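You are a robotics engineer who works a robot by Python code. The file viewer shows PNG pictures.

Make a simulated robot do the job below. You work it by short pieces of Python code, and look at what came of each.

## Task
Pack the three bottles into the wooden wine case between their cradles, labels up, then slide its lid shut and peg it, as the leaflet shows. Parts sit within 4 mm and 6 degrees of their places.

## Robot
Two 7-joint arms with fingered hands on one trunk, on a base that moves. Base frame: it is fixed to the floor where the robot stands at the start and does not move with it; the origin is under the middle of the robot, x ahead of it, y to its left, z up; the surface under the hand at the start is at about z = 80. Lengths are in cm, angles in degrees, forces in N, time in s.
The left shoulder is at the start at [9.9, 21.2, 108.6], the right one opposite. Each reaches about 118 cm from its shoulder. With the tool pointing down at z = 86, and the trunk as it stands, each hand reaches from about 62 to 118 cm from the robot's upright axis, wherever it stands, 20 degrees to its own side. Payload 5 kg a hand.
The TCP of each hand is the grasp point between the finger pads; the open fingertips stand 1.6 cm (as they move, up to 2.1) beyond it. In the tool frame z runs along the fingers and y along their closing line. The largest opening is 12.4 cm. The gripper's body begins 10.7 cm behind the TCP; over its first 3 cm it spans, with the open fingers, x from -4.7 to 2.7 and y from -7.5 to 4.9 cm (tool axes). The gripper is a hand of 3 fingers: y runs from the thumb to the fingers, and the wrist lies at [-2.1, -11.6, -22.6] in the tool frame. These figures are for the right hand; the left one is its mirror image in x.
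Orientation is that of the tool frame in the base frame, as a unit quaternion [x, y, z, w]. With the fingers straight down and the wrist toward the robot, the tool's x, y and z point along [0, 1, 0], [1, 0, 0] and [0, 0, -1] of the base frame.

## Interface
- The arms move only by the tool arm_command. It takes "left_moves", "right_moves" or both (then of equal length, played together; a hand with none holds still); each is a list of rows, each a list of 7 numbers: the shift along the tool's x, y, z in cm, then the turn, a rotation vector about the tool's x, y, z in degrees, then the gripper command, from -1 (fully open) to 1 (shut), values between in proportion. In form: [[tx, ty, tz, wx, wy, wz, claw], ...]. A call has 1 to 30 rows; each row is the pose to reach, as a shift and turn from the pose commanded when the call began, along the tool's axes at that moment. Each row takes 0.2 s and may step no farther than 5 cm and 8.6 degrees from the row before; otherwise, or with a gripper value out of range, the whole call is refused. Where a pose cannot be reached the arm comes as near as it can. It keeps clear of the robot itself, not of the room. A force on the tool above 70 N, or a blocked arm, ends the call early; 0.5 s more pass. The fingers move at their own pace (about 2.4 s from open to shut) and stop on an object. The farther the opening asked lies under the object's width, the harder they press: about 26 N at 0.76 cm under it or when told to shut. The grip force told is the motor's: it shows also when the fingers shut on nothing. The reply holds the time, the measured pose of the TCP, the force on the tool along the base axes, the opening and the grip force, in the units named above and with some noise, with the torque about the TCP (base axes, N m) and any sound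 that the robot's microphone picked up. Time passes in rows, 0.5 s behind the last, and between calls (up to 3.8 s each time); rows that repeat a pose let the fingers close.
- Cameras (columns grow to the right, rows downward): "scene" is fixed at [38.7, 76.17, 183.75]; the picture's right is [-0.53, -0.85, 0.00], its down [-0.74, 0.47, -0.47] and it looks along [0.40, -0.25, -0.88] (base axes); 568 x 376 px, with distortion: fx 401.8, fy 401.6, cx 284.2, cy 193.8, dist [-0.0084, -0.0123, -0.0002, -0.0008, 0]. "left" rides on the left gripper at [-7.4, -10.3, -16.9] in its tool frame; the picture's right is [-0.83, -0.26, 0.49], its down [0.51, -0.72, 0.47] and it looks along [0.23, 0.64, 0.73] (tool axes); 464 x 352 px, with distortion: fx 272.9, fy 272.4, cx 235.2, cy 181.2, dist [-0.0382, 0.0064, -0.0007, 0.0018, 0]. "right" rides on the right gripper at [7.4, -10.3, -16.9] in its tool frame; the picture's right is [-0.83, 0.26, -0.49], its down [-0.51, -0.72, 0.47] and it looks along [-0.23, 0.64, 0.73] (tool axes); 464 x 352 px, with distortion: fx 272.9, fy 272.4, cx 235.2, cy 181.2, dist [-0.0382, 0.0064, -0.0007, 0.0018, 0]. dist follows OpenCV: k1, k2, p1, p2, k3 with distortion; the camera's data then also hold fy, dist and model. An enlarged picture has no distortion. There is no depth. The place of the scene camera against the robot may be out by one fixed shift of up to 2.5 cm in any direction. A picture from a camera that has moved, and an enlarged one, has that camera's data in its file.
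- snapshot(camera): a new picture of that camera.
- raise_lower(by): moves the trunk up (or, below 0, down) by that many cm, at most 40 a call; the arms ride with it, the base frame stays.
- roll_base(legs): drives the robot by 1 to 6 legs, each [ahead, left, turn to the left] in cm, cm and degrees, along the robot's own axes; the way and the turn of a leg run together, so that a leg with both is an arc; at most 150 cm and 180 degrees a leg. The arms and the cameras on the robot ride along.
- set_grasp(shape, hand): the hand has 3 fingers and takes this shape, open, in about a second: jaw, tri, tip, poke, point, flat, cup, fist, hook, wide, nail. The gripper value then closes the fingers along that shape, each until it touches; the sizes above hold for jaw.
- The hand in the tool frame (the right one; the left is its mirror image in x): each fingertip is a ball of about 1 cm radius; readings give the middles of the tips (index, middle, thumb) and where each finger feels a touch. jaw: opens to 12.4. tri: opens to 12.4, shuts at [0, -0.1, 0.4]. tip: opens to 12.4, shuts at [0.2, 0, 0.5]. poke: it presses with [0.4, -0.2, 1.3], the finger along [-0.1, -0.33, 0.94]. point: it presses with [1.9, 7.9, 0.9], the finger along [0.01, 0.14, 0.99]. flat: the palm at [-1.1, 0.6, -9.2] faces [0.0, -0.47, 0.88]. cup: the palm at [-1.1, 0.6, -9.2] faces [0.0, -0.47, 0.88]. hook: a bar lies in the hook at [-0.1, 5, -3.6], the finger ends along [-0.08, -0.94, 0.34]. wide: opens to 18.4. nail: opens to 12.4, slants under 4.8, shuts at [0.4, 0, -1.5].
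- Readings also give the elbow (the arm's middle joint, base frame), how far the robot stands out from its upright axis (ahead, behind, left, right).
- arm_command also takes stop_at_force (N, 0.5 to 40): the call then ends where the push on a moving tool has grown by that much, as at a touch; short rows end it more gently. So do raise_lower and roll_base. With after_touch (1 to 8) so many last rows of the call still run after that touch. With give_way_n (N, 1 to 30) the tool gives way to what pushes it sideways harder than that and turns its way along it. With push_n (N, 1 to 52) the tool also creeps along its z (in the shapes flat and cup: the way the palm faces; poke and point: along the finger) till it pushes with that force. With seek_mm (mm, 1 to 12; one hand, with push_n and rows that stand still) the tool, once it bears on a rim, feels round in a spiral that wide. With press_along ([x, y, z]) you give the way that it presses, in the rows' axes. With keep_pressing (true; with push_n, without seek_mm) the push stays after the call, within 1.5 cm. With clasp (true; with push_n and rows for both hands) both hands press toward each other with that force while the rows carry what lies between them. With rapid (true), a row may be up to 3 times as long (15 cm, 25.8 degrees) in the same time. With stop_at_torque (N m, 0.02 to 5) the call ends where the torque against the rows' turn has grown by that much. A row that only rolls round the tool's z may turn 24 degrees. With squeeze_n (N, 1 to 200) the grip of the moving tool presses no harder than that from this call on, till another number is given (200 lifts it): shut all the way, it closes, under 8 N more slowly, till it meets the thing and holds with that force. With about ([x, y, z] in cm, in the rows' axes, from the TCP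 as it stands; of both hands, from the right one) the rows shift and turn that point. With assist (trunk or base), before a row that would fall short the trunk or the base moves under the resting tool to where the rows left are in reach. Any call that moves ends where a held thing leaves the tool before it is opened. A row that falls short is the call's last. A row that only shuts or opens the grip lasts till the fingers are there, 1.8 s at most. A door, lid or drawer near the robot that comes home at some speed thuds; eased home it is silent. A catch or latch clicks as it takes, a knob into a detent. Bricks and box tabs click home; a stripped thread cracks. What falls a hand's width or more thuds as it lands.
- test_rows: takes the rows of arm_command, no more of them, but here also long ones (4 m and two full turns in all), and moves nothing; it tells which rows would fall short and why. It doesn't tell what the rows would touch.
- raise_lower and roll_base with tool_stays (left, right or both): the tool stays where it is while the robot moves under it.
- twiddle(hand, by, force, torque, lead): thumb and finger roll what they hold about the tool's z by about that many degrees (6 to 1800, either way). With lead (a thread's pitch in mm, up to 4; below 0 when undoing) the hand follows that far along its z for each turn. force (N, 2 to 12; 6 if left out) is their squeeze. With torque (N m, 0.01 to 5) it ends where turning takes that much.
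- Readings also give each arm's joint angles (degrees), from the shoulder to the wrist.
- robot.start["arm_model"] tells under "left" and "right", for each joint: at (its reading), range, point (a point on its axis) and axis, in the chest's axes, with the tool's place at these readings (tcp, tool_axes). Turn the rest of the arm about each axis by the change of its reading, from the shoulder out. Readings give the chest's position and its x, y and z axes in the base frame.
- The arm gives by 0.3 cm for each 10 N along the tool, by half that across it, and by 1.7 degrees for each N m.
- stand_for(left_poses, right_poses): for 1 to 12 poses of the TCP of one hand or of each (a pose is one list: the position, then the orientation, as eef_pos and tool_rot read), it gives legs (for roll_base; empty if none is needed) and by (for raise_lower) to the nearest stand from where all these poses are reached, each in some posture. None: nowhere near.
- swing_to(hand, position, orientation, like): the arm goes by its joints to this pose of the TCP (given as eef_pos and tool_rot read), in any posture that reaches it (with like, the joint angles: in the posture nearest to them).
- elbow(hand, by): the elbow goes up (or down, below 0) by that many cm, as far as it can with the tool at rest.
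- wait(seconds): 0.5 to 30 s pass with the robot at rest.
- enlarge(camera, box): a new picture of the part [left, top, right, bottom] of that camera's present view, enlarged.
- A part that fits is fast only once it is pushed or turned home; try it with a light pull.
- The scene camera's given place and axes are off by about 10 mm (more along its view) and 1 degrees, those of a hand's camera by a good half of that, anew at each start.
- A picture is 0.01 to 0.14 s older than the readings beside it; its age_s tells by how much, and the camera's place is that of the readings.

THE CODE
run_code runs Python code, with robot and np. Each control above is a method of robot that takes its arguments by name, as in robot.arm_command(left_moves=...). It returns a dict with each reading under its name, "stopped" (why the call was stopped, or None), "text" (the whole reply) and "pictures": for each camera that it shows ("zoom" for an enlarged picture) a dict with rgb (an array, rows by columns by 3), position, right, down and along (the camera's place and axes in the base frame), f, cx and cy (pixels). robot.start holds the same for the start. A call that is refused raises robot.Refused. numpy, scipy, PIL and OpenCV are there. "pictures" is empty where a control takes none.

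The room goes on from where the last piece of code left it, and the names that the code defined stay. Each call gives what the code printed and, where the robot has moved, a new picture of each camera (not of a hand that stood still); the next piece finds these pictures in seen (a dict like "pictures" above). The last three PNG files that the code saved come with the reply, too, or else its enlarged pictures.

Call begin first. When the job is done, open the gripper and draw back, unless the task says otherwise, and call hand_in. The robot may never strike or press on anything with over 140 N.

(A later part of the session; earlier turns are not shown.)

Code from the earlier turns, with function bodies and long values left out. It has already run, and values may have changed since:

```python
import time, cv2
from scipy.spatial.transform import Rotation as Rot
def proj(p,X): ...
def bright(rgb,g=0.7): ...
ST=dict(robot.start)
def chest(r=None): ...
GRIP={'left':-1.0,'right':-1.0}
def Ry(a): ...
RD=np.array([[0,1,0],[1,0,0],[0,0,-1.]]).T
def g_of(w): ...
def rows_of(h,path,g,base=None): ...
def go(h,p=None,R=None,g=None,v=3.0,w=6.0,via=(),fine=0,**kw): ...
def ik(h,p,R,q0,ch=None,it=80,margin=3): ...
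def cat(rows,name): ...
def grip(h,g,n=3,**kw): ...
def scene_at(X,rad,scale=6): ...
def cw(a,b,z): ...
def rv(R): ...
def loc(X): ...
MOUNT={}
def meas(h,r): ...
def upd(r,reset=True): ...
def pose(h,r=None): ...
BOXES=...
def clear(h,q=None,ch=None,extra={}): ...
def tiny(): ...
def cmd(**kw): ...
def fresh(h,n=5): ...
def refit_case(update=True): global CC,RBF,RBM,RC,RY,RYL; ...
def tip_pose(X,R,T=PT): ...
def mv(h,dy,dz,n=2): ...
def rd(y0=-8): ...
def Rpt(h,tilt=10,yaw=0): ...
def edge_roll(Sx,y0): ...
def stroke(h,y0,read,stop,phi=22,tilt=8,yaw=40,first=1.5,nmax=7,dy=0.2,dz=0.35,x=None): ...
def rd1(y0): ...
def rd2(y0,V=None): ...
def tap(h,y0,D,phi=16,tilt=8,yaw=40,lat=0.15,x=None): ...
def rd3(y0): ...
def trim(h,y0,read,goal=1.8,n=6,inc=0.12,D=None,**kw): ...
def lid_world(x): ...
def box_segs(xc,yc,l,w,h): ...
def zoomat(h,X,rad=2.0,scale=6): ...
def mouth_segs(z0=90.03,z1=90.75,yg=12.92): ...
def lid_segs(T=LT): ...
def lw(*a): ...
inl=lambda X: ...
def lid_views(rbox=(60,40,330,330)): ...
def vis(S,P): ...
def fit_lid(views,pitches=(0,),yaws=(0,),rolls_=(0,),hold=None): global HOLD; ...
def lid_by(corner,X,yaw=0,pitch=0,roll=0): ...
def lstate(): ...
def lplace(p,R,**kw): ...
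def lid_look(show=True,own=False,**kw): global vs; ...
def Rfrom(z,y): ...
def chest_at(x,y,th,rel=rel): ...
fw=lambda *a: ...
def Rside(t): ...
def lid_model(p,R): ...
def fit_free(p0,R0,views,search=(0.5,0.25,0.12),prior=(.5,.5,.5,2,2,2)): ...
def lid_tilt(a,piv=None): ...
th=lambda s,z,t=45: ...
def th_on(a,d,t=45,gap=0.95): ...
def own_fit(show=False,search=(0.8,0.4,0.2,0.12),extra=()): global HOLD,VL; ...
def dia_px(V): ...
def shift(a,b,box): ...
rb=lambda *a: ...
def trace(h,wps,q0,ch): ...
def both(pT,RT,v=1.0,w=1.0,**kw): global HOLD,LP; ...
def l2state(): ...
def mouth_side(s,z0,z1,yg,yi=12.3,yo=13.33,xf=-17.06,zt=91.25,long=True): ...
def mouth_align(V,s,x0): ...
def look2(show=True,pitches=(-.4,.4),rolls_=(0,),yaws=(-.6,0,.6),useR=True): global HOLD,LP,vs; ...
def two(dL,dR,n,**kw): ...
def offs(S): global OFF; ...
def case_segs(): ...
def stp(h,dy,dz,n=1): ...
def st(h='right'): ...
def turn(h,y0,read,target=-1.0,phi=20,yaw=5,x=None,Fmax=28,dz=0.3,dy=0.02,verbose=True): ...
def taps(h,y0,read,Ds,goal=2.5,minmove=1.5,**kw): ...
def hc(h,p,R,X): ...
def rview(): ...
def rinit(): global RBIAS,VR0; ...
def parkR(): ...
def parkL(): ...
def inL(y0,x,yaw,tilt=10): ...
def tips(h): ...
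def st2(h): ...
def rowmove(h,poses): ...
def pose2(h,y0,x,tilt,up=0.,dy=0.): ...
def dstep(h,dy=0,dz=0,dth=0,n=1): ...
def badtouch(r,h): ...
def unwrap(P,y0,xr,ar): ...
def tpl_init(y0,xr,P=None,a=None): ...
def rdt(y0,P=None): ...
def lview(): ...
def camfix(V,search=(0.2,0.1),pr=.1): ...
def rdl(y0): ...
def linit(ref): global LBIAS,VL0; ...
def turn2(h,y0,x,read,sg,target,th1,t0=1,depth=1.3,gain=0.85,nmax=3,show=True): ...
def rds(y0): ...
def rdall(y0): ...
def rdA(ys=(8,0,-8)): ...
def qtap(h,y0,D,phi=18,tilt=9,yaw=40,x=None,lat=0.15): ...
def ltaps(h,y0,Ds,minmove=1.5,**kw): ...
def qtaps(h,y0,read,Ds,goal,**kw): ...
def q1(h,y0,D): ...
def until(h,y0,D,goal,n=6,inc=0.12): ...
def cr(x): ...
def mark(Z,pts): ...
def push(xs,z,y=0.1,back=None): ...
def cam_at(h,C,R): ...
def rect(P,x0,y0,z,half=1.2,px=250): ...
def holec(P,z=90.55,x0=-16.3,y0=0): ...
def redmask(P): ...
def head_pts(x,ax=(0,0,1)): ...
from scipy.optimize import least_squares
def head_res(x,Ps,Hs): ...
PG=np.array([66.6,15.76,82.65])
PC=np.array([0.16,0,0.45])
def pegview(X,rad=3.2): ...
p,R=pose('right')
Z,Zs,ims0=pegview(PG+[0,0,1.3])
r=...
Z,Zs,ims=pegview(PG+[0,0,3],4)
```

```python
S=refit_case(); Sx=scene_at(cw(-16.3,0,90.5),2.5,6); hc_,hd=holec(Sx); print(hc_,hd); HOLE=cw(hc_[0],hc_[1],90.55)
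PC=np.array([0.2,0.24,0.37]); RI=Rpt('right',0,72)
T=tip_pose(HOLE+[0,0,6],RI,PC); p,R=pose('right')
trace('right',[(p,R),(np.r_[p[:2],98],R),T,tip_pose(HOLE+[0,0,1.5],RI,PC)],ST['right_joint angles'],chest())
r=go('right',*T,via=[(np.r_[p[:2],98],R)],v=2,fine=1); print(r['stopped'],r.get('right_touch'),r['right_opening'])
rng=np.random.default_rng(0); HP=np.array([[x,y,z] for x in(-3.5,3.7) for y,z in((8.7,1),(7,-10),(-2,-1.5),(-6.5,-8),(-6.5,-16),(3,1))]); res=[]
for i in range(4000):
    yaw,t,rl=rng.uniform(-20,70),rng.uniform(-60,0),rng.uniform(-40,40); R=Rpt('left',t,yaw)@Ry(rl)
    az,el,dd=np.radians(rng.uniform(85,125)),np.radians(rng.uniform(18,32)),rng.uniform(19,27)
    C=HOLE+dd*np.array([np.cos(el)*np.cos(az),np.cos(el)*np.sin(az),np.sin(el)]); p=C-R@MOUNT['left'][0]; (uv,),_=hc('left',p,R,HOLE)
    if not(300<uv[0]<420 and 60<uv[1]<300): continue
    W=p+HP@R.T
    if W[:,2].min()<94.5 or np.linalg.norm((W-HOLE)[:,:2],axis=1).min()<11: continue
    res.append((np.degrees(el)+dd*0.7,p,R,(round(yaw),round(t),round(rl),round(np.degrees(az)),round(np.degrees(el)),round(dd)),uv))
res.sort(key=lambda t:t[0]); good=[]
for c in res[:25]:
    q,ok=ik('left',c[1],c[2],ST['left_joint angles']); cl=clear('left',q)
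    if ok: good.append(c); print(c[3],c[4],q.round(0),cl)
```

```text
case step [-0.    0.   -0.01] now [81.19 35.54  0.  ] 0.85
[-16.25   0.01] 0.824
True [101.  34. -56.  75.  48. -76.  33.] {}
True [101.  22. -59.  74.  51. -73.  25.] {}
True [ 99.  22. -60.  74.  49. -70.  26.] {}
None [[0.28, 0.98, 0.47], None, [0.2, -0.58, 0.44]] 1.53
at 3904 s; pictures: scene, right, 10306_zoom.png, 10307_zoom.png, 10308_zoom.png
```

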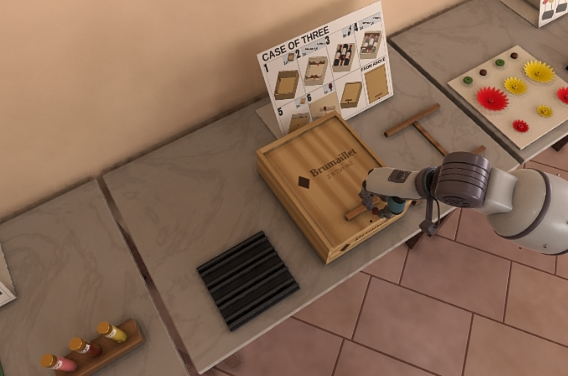

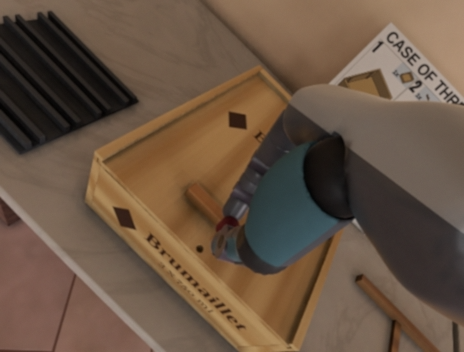

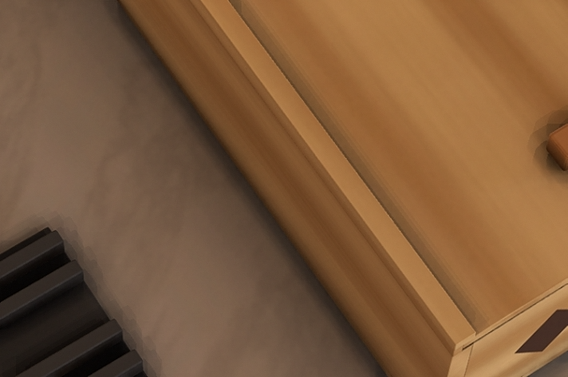

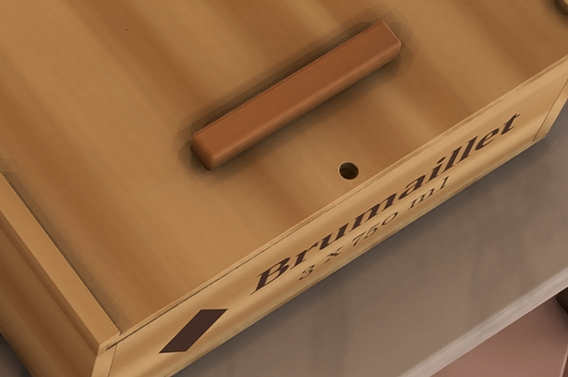

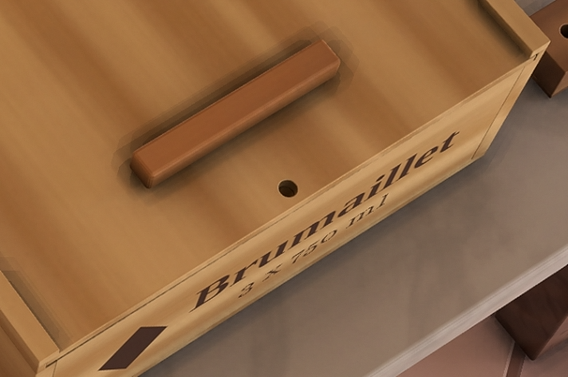

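```python
def boxd(W,b): lo,hi=BOXES[b]; return np.linalg.norm(np.maximum(0,np.maximum(np.array(lo)-W,W-np.array(hi))),axis=1).min()
BOXES.pop('lid',None); BOXES['case']=((63.9,22,80),(98.5,49.2,92)); res=[]
for i in range(20000):
    yaw,t,rl=rng.uniform(-20,70),rng.uniform(-65,0),rng.uniform(-40,40); R=Rpt('left',t,yaw)@Ry(rl)
    az,el,dd=np.radians(rng.uniform(95,125)),np.radians(rng.uniform(18,35)),rng.uniform(22,40)
    C=HOLE+dd*np.array([np.cos(el)*np.cos(az),np.cos(el)*np.sin(az),np.sin(el)]); p=C-R@MOUNT['left'][0]; (uv,),_=hc('left',p,R,HOLE)
    if not(290<uv[0]<430 and 40<uv[1]<310): continue
    W=p+HP@R.T
    if min(boxd(W,b) for b in('case','table','rack'))<3.5 or np.linalg.norm((W-HOLE)[:,:2],axis=1).min()<12: continue
    res.append((np.degrees(el)+dd*0.7,p,R,(round(yaw),round(t),round(rl),round(np.degrees(az)),round(np.degrees(el)),round(dd)),uv))
res.sort(key=lambda t:t[0]); good=[]; print(len(res))
for c in res[:30]:
    q,ok=ik('left',c[1],c[2],ST['left_joint angles']); cl=clear('left',q)
    if ok: print(len(good),c[3],c[4],loc(c[1]).round(0),q.round(0),cl); good.append(c)
tiny()
```

```text
558
0 (52, -42, -18, 110, 19, 31) [417. 189.] [-9. 17. 94.] [ 84.  24. -30.  54. 106. -48. -54.] {}
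1 (25, -32, 35, 123, 19, 31) [394.  79.] [-12.  20.  98.] [ 83.  37. -43.  83.  70. -30. -43.] {}
2 (39, -32, 25, 123, 21, 28) [425.  65.] [-10.  19.  96.] [ 84.  34. -44.  80.  58. -33. -24.] {}
3 (70, -39, -28, 117, 19, 32) [429. 199.] [-12.  19.  93.] [ 77.  31. -33.  70.  96. -34. -29.] {}
4 (38, -42, 6, 116, 20, 31) [409. 154.] [-10.  18.  96.] [ 82.  29. -34.  68.  97. -40. -55.] {}
5 (42, -40, -8, 114, 19, 33) [374. 170.] [-12.  18.  94.] [ 82.  28. -32.  62. 103. -49. -54.] {}
6 (56, -38, -8, 123, 19, 34) [392. 154.] [-15.  20.  94.] [ 77.  37. -37.  79.  86. -34. -27.] {}
7 (17, -31, 34, 112, 18, 35) [388.  70.] [-9. 22. 98.] [ 85.  33. -36.  70.  93. -42. -72.] {}
8 (66, -44, -30, 113, 20, 33) [425. 234.] [-11.  19.  96.] [ 79.  27. -27.  63. 107. -41. -45.] {}
9 (63, -31, -35, 103, 19, 35) [424. 194.] [-9. 21. 92.] [ 88.  24. -30.  43. 108. -56. -44.] {'rack': (8.6, 'wrist')}
10 (52, -58, -32, 107, 19, 34) [401. 302.] [-10.  16. 101.] [ 87.  19. -21.  44. 124. -62. -70.] {'rack': (9.3, 'fore')}
11 (54, -29, 3, 124, 19, 35) [395.  82.] [-16.  24.  92.] [ 79.  41. -41.  84.  68. -38. -13.] {}
12 (37, -30, 6, 112, 19, 35) [385.  87.] [-11.  23.  93.] [ 85.  32. -37.  64.  92. -49. -52.] {}
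13 (57, -38, -13, 120, 21, 32) [402. 174.] [-12.  18.  94.] [ 80.  32. -36.  73.  90. -37. -32.] {}
14 (57, -43, -25, 109, 22, 31) [417. 230.] [-9. 16. 96.] [ 84.  23. -28.  54. 108. -48. -52.] {}
15 (52, -46, -34, 107, 18, 37) [361. 244.] [-12.  18.  97.] [ 87.  23. -27.  44. 119. -64. -59.] {'rack': (9.2, 'fore')}
16 (29, -36, 8, 104, 19, 36) [419.  99.] [-7. 23. 95.] [ 91.  25. -32.  48. 101. -55. -71.] {}
17 (34, -38, -7, 97, 21, 33) [427. 153.] [-5. 17. 95.] [103.  14. -30.  17. 107. -66. -80.] {}
18 (19, -27, 31, 111, 20, 34) [381.  56.] [-8. 22. 97.] [ 87.  32. -38.  67.  89. -45. -69.] {}
19 (23, -60, -4, 104, 19, 36) [408. 274.] [-10.  17. 102.] [ 91.  19. -22.  39. 124. -70. -84.] {}
20 (33, -36, -5, 101, 21, 33) [404. 148.] [-6. 17. 94.] [ 96.  18. -32.  33. 105. -63. -72.] {}
21 (56, -47, -22, 114, 19, 35) [405. 223.] [-12.  20.  97.] [ 79.  29. -27.  65. 109. -44. -51.] {}
22 (62, -39, -21, 115, 20, 34) [427. 186.] [-11.  21.  94.] [ 80.  31. -32.  67.  98. -40. -36.] {}
23 (6, -29, 37, 103, 21, 33) [399.  66.] [-5. 18. 99.] [ 92.  24. -34.  53.  99. -52. -91.] {}
24 (34, -55, -13, 101, 19, 36) [417. 248.] [ -8.  18. 100.] [ 96.  17. -24.  27. 120. -71. -82.] {}
25 (33, -30, 21, 115, 21, 32) [409.  67.] [-10.  21.  96.] [ 85.  33. -40.  72.  79. -40. -47.] {}
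26 (41, -48, -12, 108, 18, 37) [399. 205.] [-11.  21.  98.] [ 85.  26. -26.  52. 114. -57. -66.] {}
27 (36, -26, 19, 119, 20, 35) [376.  56.] [-13.  24.  95.] [ 84.  37. -41.  78.  74. -42. -38.] {}
28 (60, -30, -23, 113, 19, 36) [405. 144.] [-13.  23.  91.] [ 81.  33. -35.  65.  97. -47. -32.] {}
at 3904 s; pictures: a.png
```

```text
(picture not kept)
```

```python
c=good[4]; LV=(c[1],c[2])
trace('left',[pose('left'),(LV[0]+[-3,8,10],LV[1]),LV],ST['left_joint angles'],chest())
r=go('left',LV[0]+[-3,8,10],LV[1]); print(r['stopped']); r=go('left',*LV,v=2); print(r['stopped'],ST['left_force']); fresh('left',3)
r=go('right',*tip_pose(HOLE+[0,0,4.2],RI,PC),v=1,fine=1); fresh('right',3)
ZL=zoomat('left',HOLE+[0,0,2],3.5); ZS=scene_at(HOLE+[0,0,1.5],3,6); ZR=zoomat('right',HOLE+[0,0,1],2)
cat([[cv2.resize(bright(z['rgb']),None,fx=s,fy=s,interpolation=cv2.INTER_CUBIC) for z,s in((ZL,2),(ZS,4),(ZR,2))]],'a.png')
```

```text
True [ 84.  37. -30.  74.  97. -47. -48.] {}
True [ 81.  28. -32.  68.  95. -41. -55.] {}
None
None [-0.7, 0.0, 0.4]
at 3914 s; pictures: scene, right, left
```

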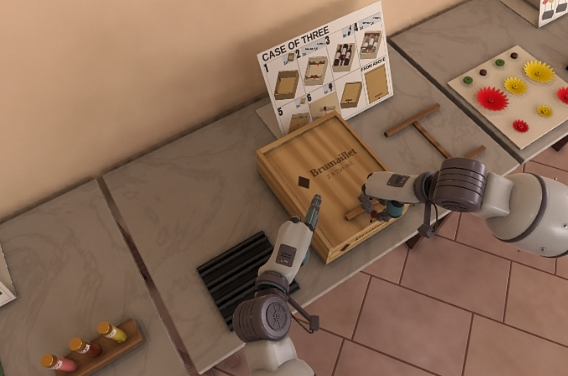

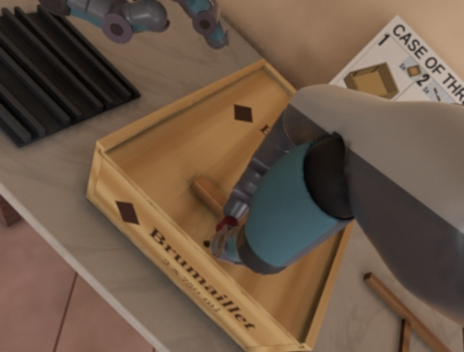

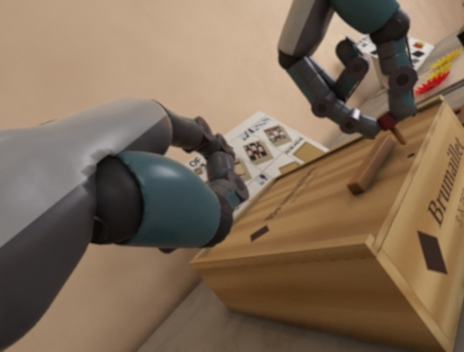

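```python
def virt(P,X,half=2.0,px=150):
    d=X-P['position']; d/=np.linalg.norm(d); e1=np.cross(d,[0,0,1]); e1/=np.linalg.norm(e1); e2=np.cross(d,e1)
    g=np.arange(-half,half,1/px); U,V_=np.meshgrid(g,g); W=X+U[...,None]*e1+V_[...,None]*e2
    uv=proj(P,W.reshape(-1,3)).reshape(*U.shape,2).astype(np.float32); im=cv2.remap(P['rgb'],uv[...,0],uv[...,1],cv2.INTER_CUBIC)
    return dict(rgb=im,position=P['position'],right=e1,down=e2,along=d,f=px*np.linalg.norm(X-P['position']),cx=half*px,cy=half*px,mask=False)
def views3(dz=1.5,half=2.4,px=130):
    X=HOLE+[0,0,dz]; return [virt(zoomat('left',X,half*1.5),X,half,px),virt(scene_at(X,half*1.5,6),X,half,px),virt(zoomat('right',X,half*1.3),X,half,px)]
def grid(im,step=100):
    im=bright(im).copy()
    for k in range(0,im.shape[0],step//2):
        cv2.line(im,(k,0),(k,8),(0,255,0),1); cv2.line(im,(0,k),(8,k),(0,255,0),1)
    return im
VS=views3(2.0); ims=[grid(v['rgb']) for v in VS]
for v,im in zip(VS,ims):
    for k in(0,1,2,3,4): u,w=proj(v,HOLE+[0,0,k])[0]; cv2.circle(im,(int(u),int(w)),3,(0,255,0),1)
cat([ims],'a.png')
```

```text
at 3914 s; pictures: a.png
```

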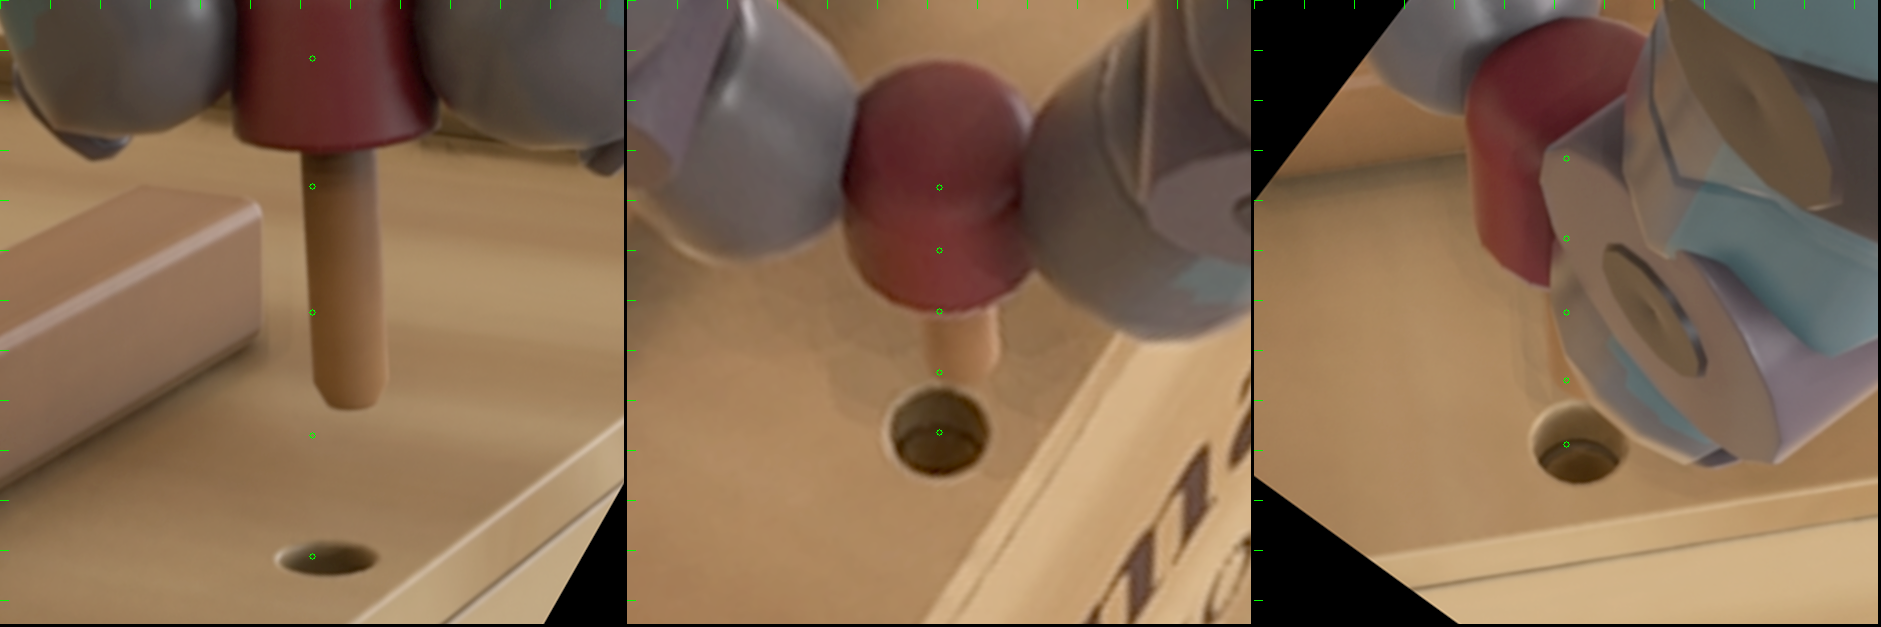

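```python
def reltri(VS,hole,pt):
    obs=[]
    for v,h_,p_ in zip(VS,hole,pt):
        o=proj(v,HOLE)[0]-np.array(h_); obs.append((v,p_[0]+o[0],p_[1]+o[1]))
    f=lambda X:np.concatenate([proj(v,X)[0]-[u,w] for v,u,w in obs]); o=least_squares(f,HOLE+[0,0,1]); return o.x,o.fun.round(1)
hl=[(327,559),(939.5-627,431.5)]
tip,e1=reltri(VS[:2],hl,[(351,401),(961-627,359)]); hb,e2=reltri(VS[:2],hl,[(336.5,123),(947-627,221)])
ax=(hb-tip)/np.linalg.norm(hb-tip); print(tip-HOLE,e1,hb-HOLE,e2,np.linalg.norm(hb-tip),np.degrees(ax[:2]))
def peg_outline(v,tip,ax,o):
    a=np.linspace(0,2*np.pi,48,endpoint=False); e1=np.cross([0,1,0],ax); e1/=np.linalg.norm(e1); e2=np.cross(ax,e1); C=np.outer(np.cos(a),e1)+np.outer(np.sin(a),e2)
    sh=np.vstack([tip+0.2*C,tip+ax*0.18+0.29*C,tip+ax*2.2+0.29*C]); hd=head_pts(np.r_[tip+ax*2.2,0.78,1.4],ax)
    return [cv2.convexHull(np.round((proj(v,W)-o)*4).astype(np.int32)) for W in(sh,hd)]
def showpeg(VS,hl,tip,ax):
    ims=[]
    for v,h_ in zip(VS,hl):
        im=grid(v['rgb']); cv2.polylines(im,peg_outline(v,tip,ax,proj(v,HOLE)[0]-np.array(h_)),True,(0,255,0),1,cv2.LINE_AA,2); ims.append(im)
    cat([ims],'a.png')
showpeg(VS,hl+[(1580-1254,442)],tip,ax)
```

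```text
[-0.18 -0.04  1.32] [-1.  -0.1  1.   0.1] [-0.08  0.    3.53] [-0.8 -0.   0.8  0.1] 2.214130266333292 [2.63 1.22]
at 3914 s; pictures: a.png
```

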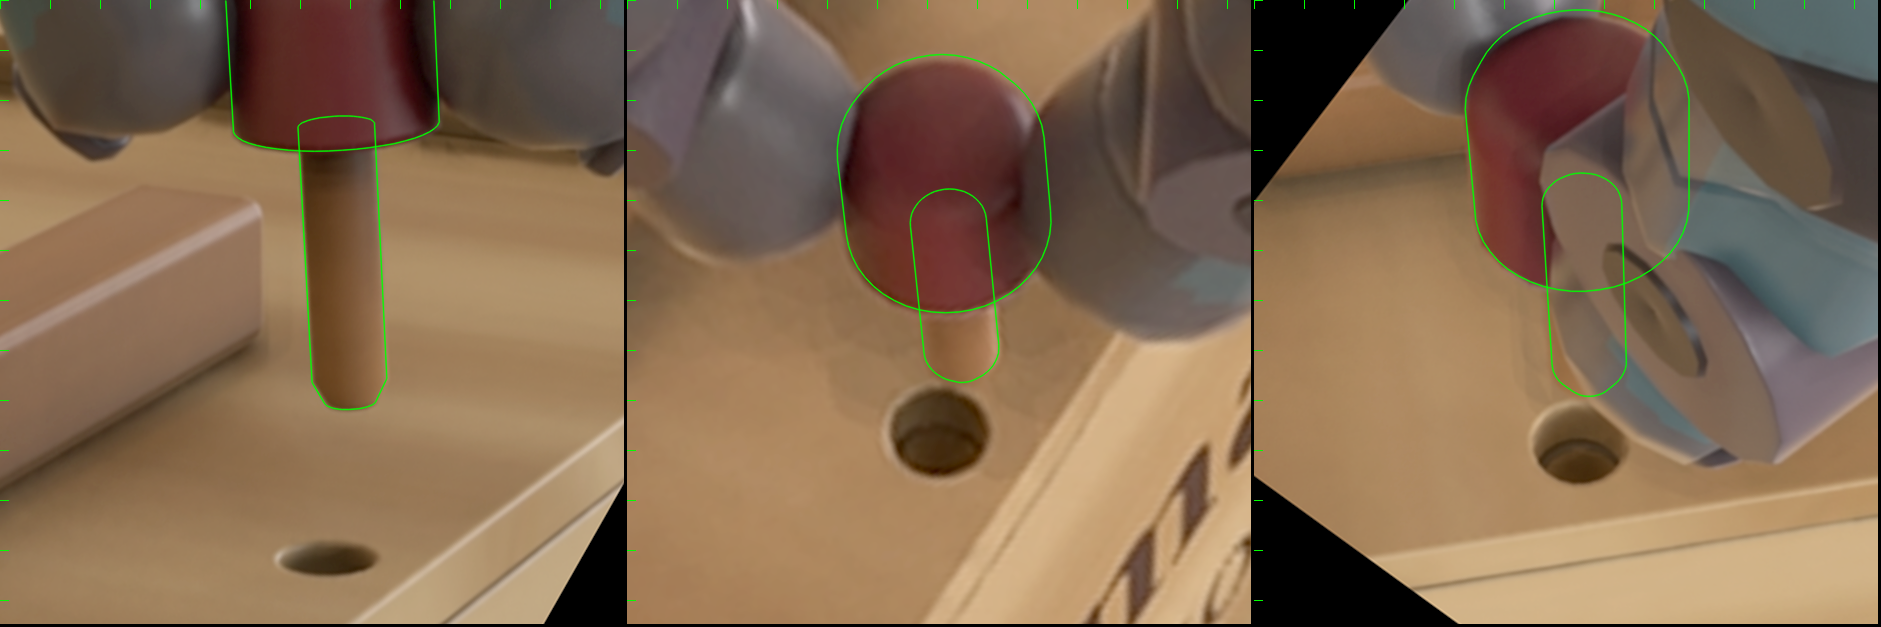

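```python
def movepeg(tip,ax,to,**kw):
    p,R=pose('right'); Q=Rot.align_vectors([[0,0,1]],[ax])[0].as_matrix(); return go('right',to+Q@(p-tip),Q@R,**kw)
r=movepeg(tip,ax,HOLE+[0,0,0.35],v=0.4,w=1); print(r['stopped']); fresh('right',3)
VS=views3(1.3,half=2.0,px=156); 
hl2=[proj(v,HOLE)[0]+o*1.2 for v,o in zip(VS,[np.array([327-312,559-556.5]),np.array([0.3,-0.7]),np.array([14,-2.5])])]; print(np.round(hl2))
showpeg(VS,hl2,HOLE+[0,0,0.35],np.array([0,0,1.]))
```

```text
None
[[330. 505.]
 [312. 405.]
 [329. 423.]]
at 3917 s; pictures: scene, right, a.png
```

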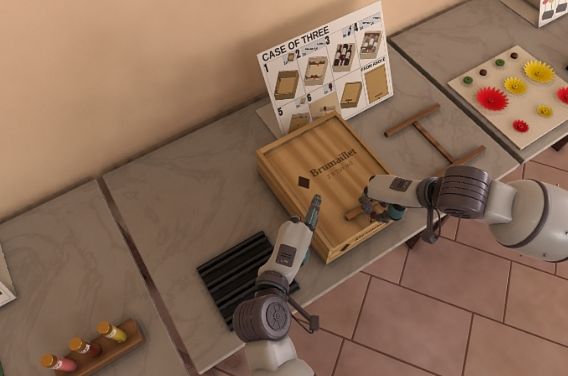

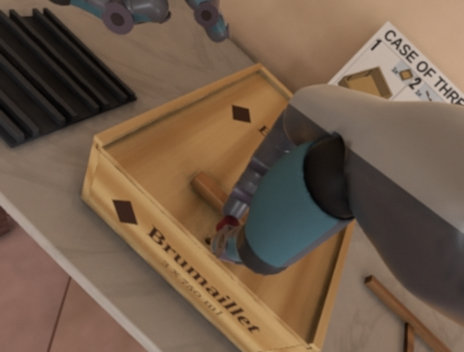

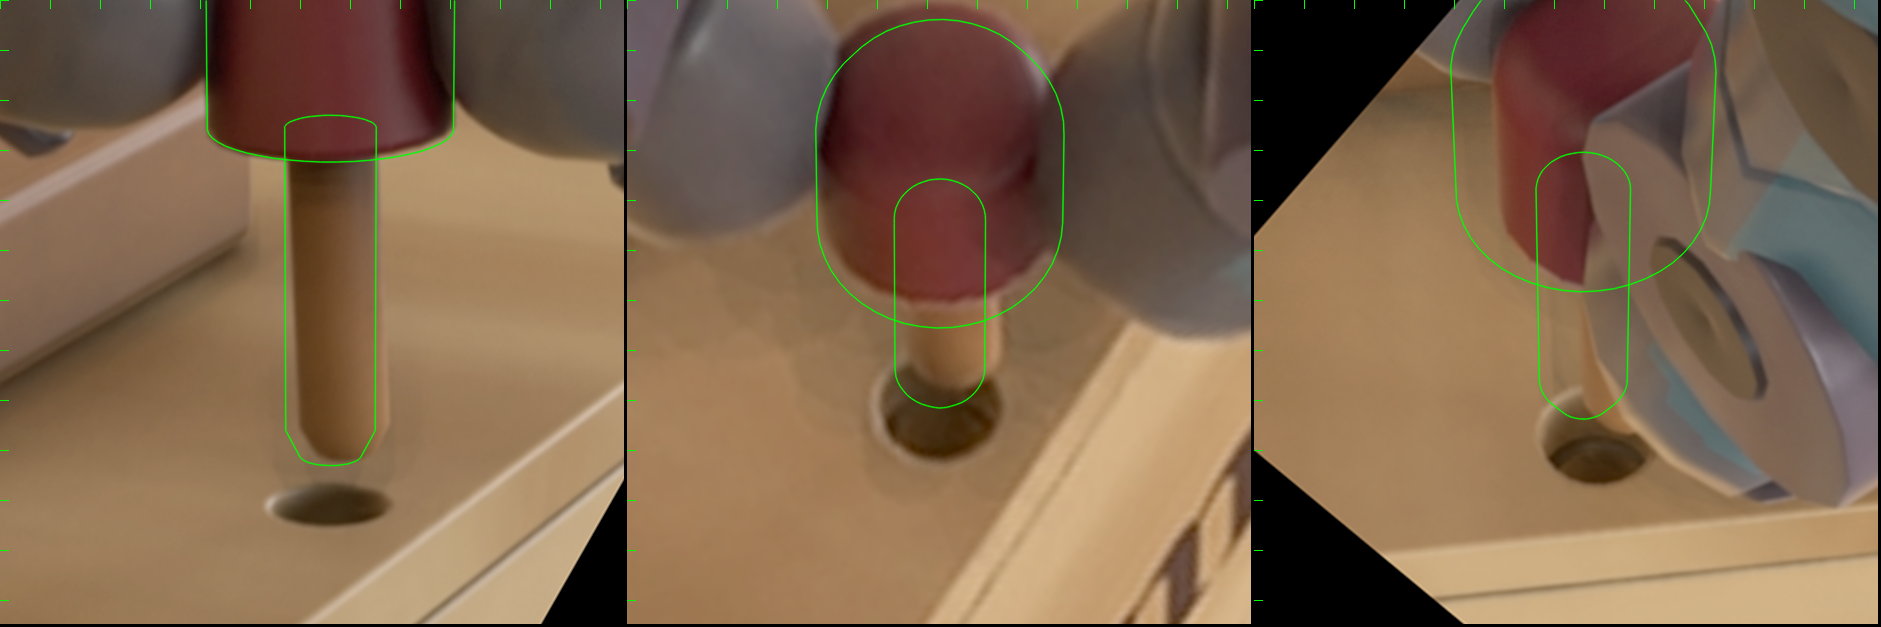

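```python
hl=[(329,505),(938-627,406)]
tip,e1=reltri(VS[:2],hl,[(345,451),(956-627,361)]); hb,e2=reltri(VS[:2],hl,[(331,122),(941-627,196)])
ax=(hb-tip)/np.linalg.norm(hb-tip); print(tip-HOLE,e1,hb-HOLE,e2,np.linalg.norm(hb-tip),np.degrees(ax[:2]))
print(rv(RI.T@pose('right')[1]),ST['right_fingertips'],ST.get('right_touch'))
r=movepeg(tip,ax,HOLE+[0,0,0.35],v=0.4,w=1); print(r['stopped']); fresh('right',3); print(rv(RI.T@pose('right')[1]),ST['right_fingertips'],ST.get('right_touch'))
VS=views3(1.3,half=2.0,px=156); showpeg(VS,hl+[(341,432)],HOLE+[0,0,0.35],np.array([0,0,1.]))
```

```text
[-0.01 -0.2   0.31] [-0.2 -0.   0.2  0. ] [ 0.07 -0.17  2.53] [-0.7 -0.   0.7  0.1] 2.2233075829146087 [2.24 0.98]
[-3.34  0.33 -0.07] [[0.31, 1.71, 0.56], [-1.36, -0.28, -7.07], [0.0, -1.41, 0.35]] [[0.17, 0.99, 0.34], None, [0.22, -0.5, 0.42]]
None
[-5.3   0.46 -0.04] [[0.31, 1.71, 0.56], [-1.36, -0.28, -7.07], [0.11, -1.36, 0.34]] [[0.19, 1.0, 0.4], None, [0.22, -0.52, 0.41]]
at 3920 s; pictures: scene, a.png
```

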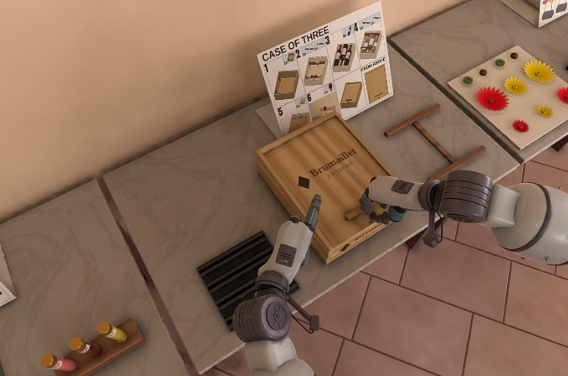

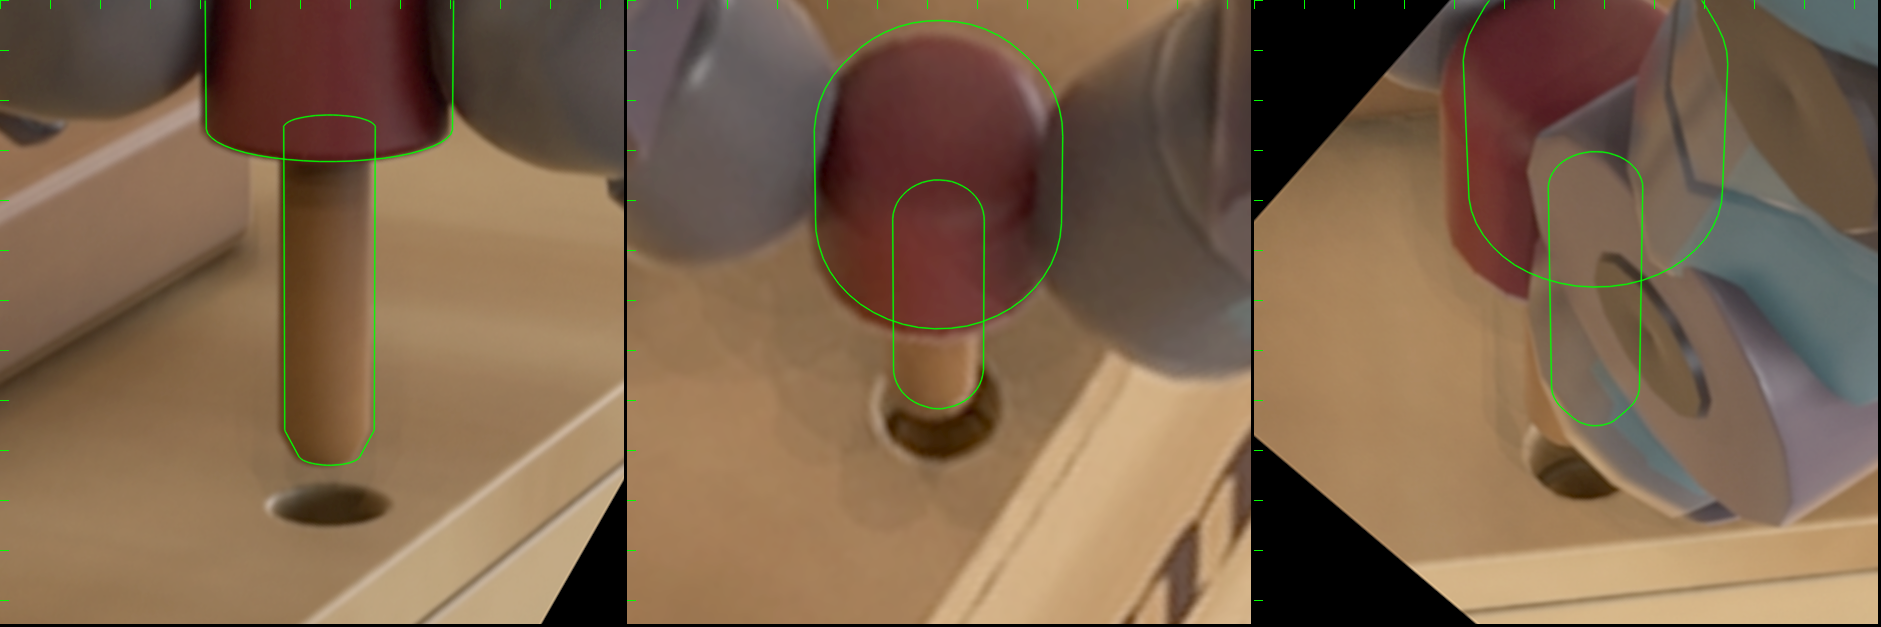

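```python
p,R=pose('right'); T0=ST['time_s']
r=cmd(right_moves=rows_of('right',[(p+[0,-0.04,-d],R) for d in(0.3,0.6,1.0,1.4,1.75)],1),stop_at_force=3); print(r['stopped'],r['right_force'],r.get('right_touch'),pose('right')[0]-p,ST['time_s']-T0)
VS=views3(1.3,half=2.0,px=156); print(ST['time_s']-T0); showpeg(VS[:2],hl,HOLE+[0,0,-1.4],np.array([0,0,1.]))
```

```text
stopped in row 5 (right hand): the force on the tool changed by as much as was asked; the commanded pose now lies on the row's line, as far along as the tool got [-0.6, 0.0, -3.1] [[0.19, 1.04, 0.46], None, [0.21, -0.56, 0.44]] [-0.02  0.09 -1.32] 1.7000000000002728
1.7000000000002728
at 3922 s; pictures: scene, right, a.png
```

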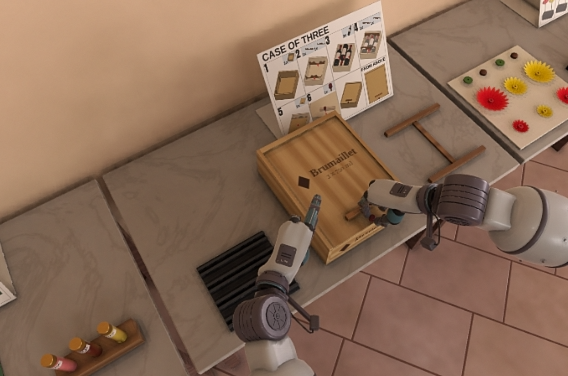

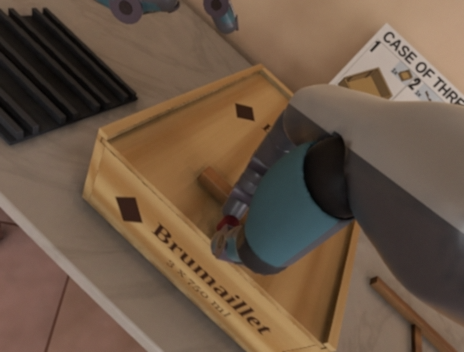

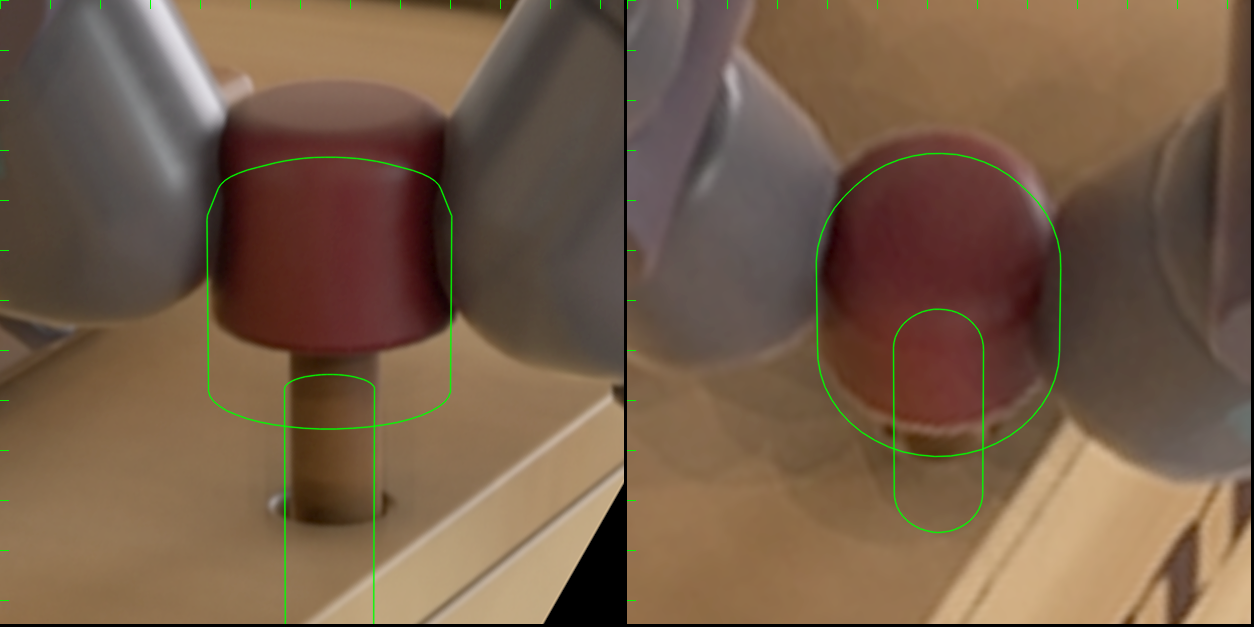

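```python
print(ST['time_s']); g=g_of(2.5); GRIP['right']=g
r=cmd(right_moves=[[0,0,0,0,0,0,g]]*2,squeeze_n=200); print(r['stopped'],r['time_s'],r['right_force'],r['right_opening'],r.get('right_touch'))
p,R=pose('right')
if r['right_opening']>1.9: r=go('right',p+[0,0,4],v=1.5); print(r['stopped'],r['right_force'])
VS=views3(1.3,half=2.0,px=156); showpeg(VS[:2],hl,HOLE+[0,0,-0.9],np.array([0,0,1.]))
```

```text
3921.8
None 3923.5 [0.0, 0.1, -0.5] 2.67 None
None [0.0, -1.3, -0.4]
at 3925 s; pictures: scene, right, a.png
```

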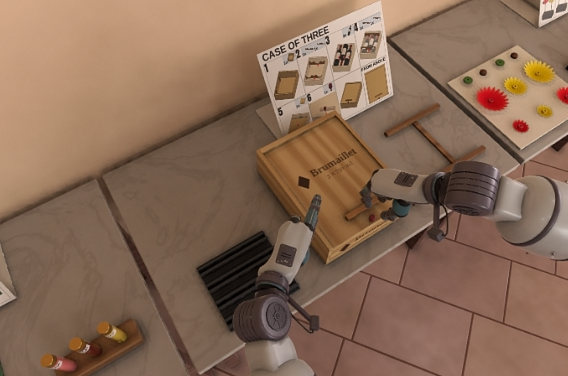

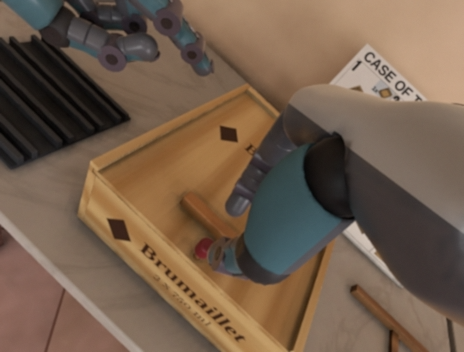

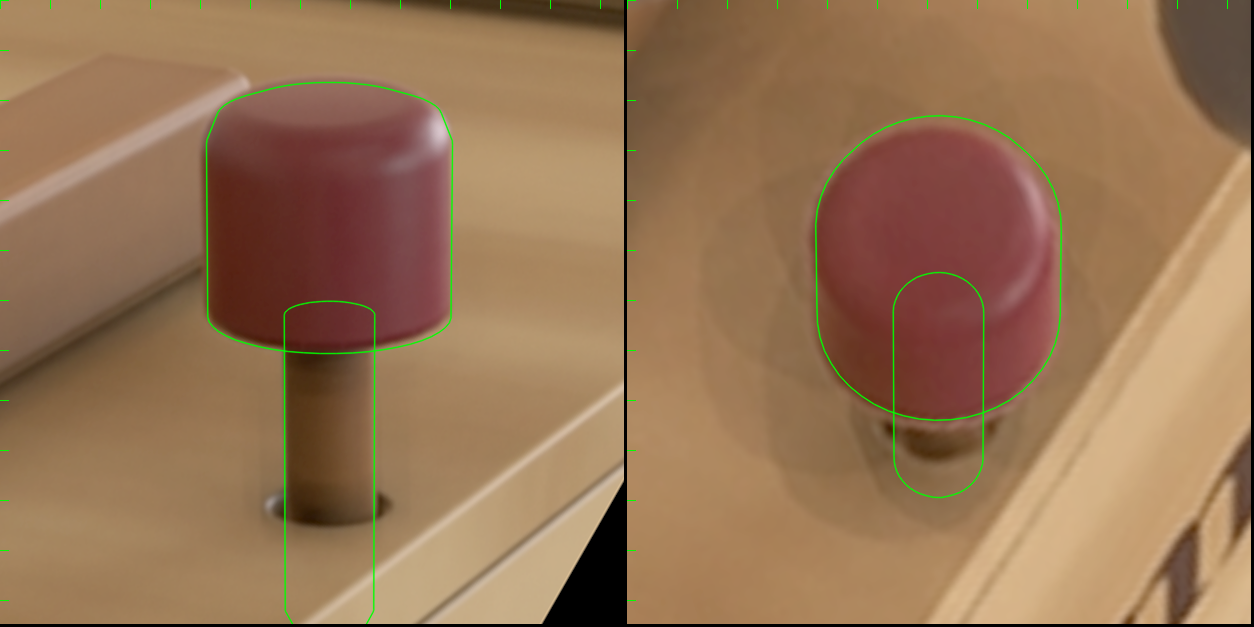

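```python
RK=Rpt('right',0,72); p,R=pose('right'); r=go('right',p+[0,0,4],RK); upd(robot.set_grasp(shape='poke',hand='right')); GRIP['right']=-1; fresh('right',3); print(ST['right_fingertips'])
PK=np.array([0.34,0.24,0.42]); TOP=HOLE+[0,0,2.7]
r=go('right',*tip_pose(TOP+[0,0,1.4],RK,PK),v=1.5,fine=2); fresh('right',3); print(pose('right')[0]+pose('right')[1]@PK-TOP)
VS=views3(3.0,half=3.0,px=104); ims=[grid(v['rgb']) for v in VS[:2]]
for v,im in zip(VS,ims):
    p,R=pose('right'); u,w=proj(v,p+R@PK)[0]; cv2.circle(im,(int(u),int(w)),94,(0,255,255),1)
    for k in(0,2.7,4.1): u,w=proj(v,HOLE+[0,0,k])[0]; cv2.circle(im,(int(u),int(w)),3,(0,255,0),1)
cat([ims],'a.png')
```

```text
[[0.43, 0.04, 0.45], [-1.32, -0.4, -5.69], [0.82, -0.62, -4.72]]
[-0.    0.01  1.46]
at 3933 s; pictures: scene, right, a.png
```

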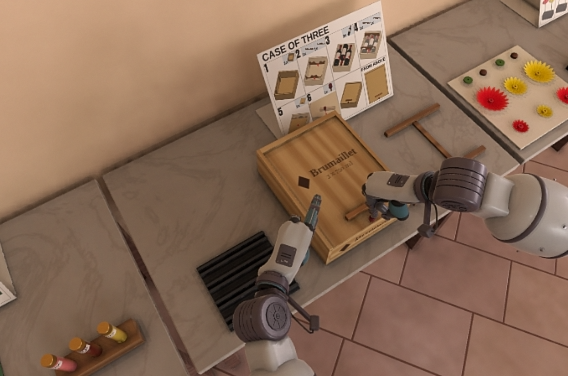

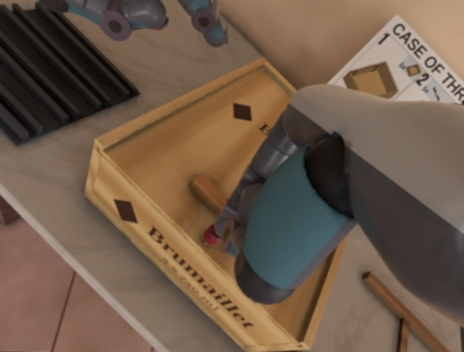

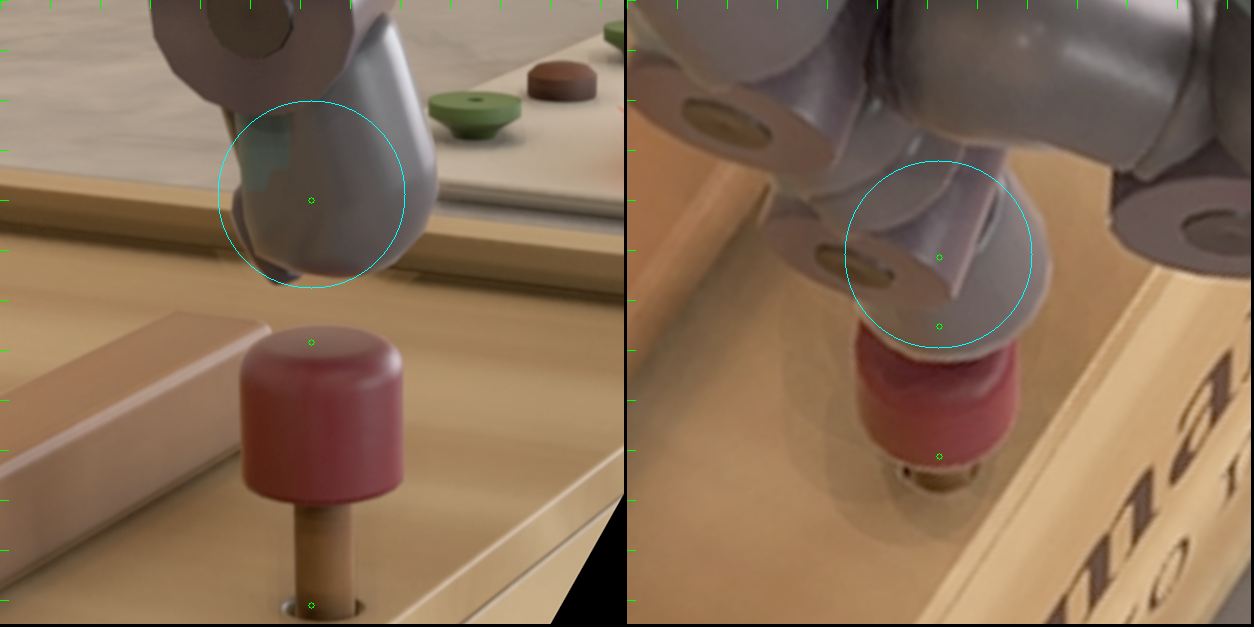

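```python
p,R=pose('right'); T0=ST['time_s']
ds=[0.5,1.0,1.5,2.0,2.5,3.0,1.8,0.0]
r=cmd(right_moves=rows_of('right',[(p+[0.06,0,-d],R) for d in ds],-1),stop_at_force=22,after_touch=2); print(r['stopped'],r['right_force'],r.get('right_touch'),pose('right')[0]-p,ST['time_s']-T0); print([l for l in r['text'].split('\n') if 'sound' in l or 'click' in l or 'stopped' in l])
VS=views3(1.3,half=2.0,px=156); showpeg(VS[:2],hl,HOLE+[0,0,-2.2],np.array([0,0,1.]))
```

```text
None [0.0, -0.2, 0.1] None [ 0.1  -0.02  0.38] 2.799999999999727
[]
at 3936 s; pictures: scene, right, a.png
```

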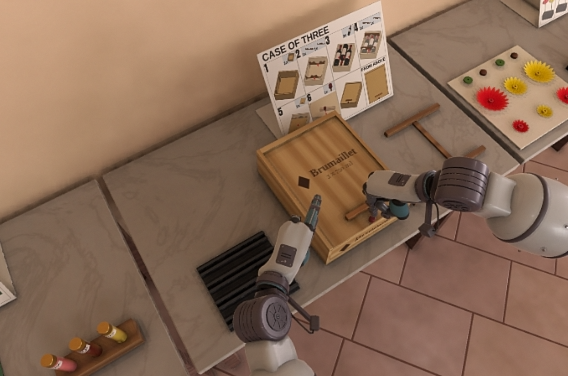

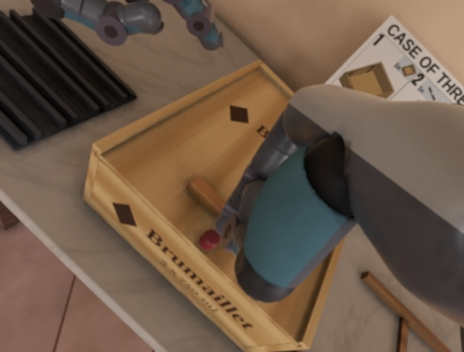

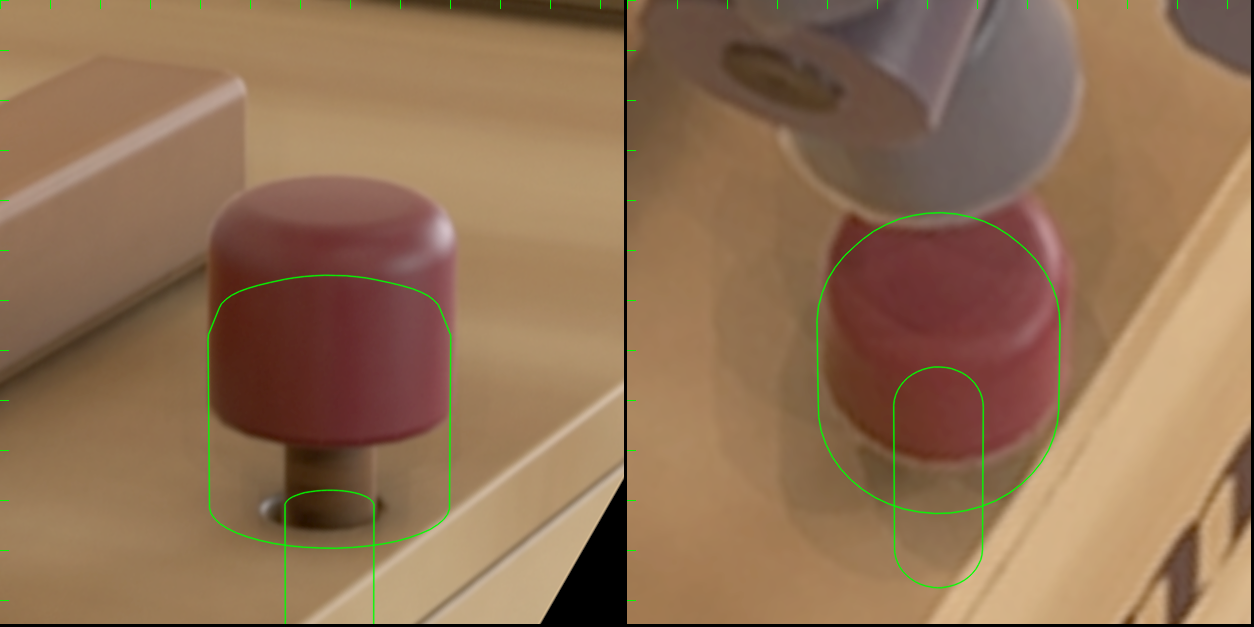

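```python
fresh('right',2); r=go('right',pose('right')[0]+[0,0,-1.2]); p,R=pose('right'); T0=ST['time_s']
ds=[0.5,1.0,1.5,2.0,2.5,3.0,3.4,3.7]
r=cmd(right_moves=rows_of('right',[(p+[-0.04*d,0,-d],R) for d in ds],-1),stop_at_force=30); print(r['stopped'],r['right_force'],r.get('right_touch'),meas('right',r)[0]-p,r['right_fingertips'][0],ST['time_s']-T0)
r=cmd(right_moves=[[0,0,-z,0,0,0,-1] for z in(2.5,5)]); print(r['stopped'],r['right_force'],ST['time_s']-T0)
VS=views3(1.3,half=2.0,px=156); showpeg(VS[:2],hl,HOLE+[0,0,-2.2],np.array([0,0,1.]))
```

```text
* heard snap
stopped in row 8 (right hand): the force on the tool changed by as much as was asked; the commanded pose now lies on the row's line, as far along as the tool got [0.8, -0.1, 2.0] [[0.31, -0.02, 1.3], None, None] [ 0.42  0.18 -1.38] [0.54, 0.04, 0.3] 2.099999999999909
None [-0.1, 0.7, 0.1] 3.0
at 3941 s; pictures: scene, right, a.png
```

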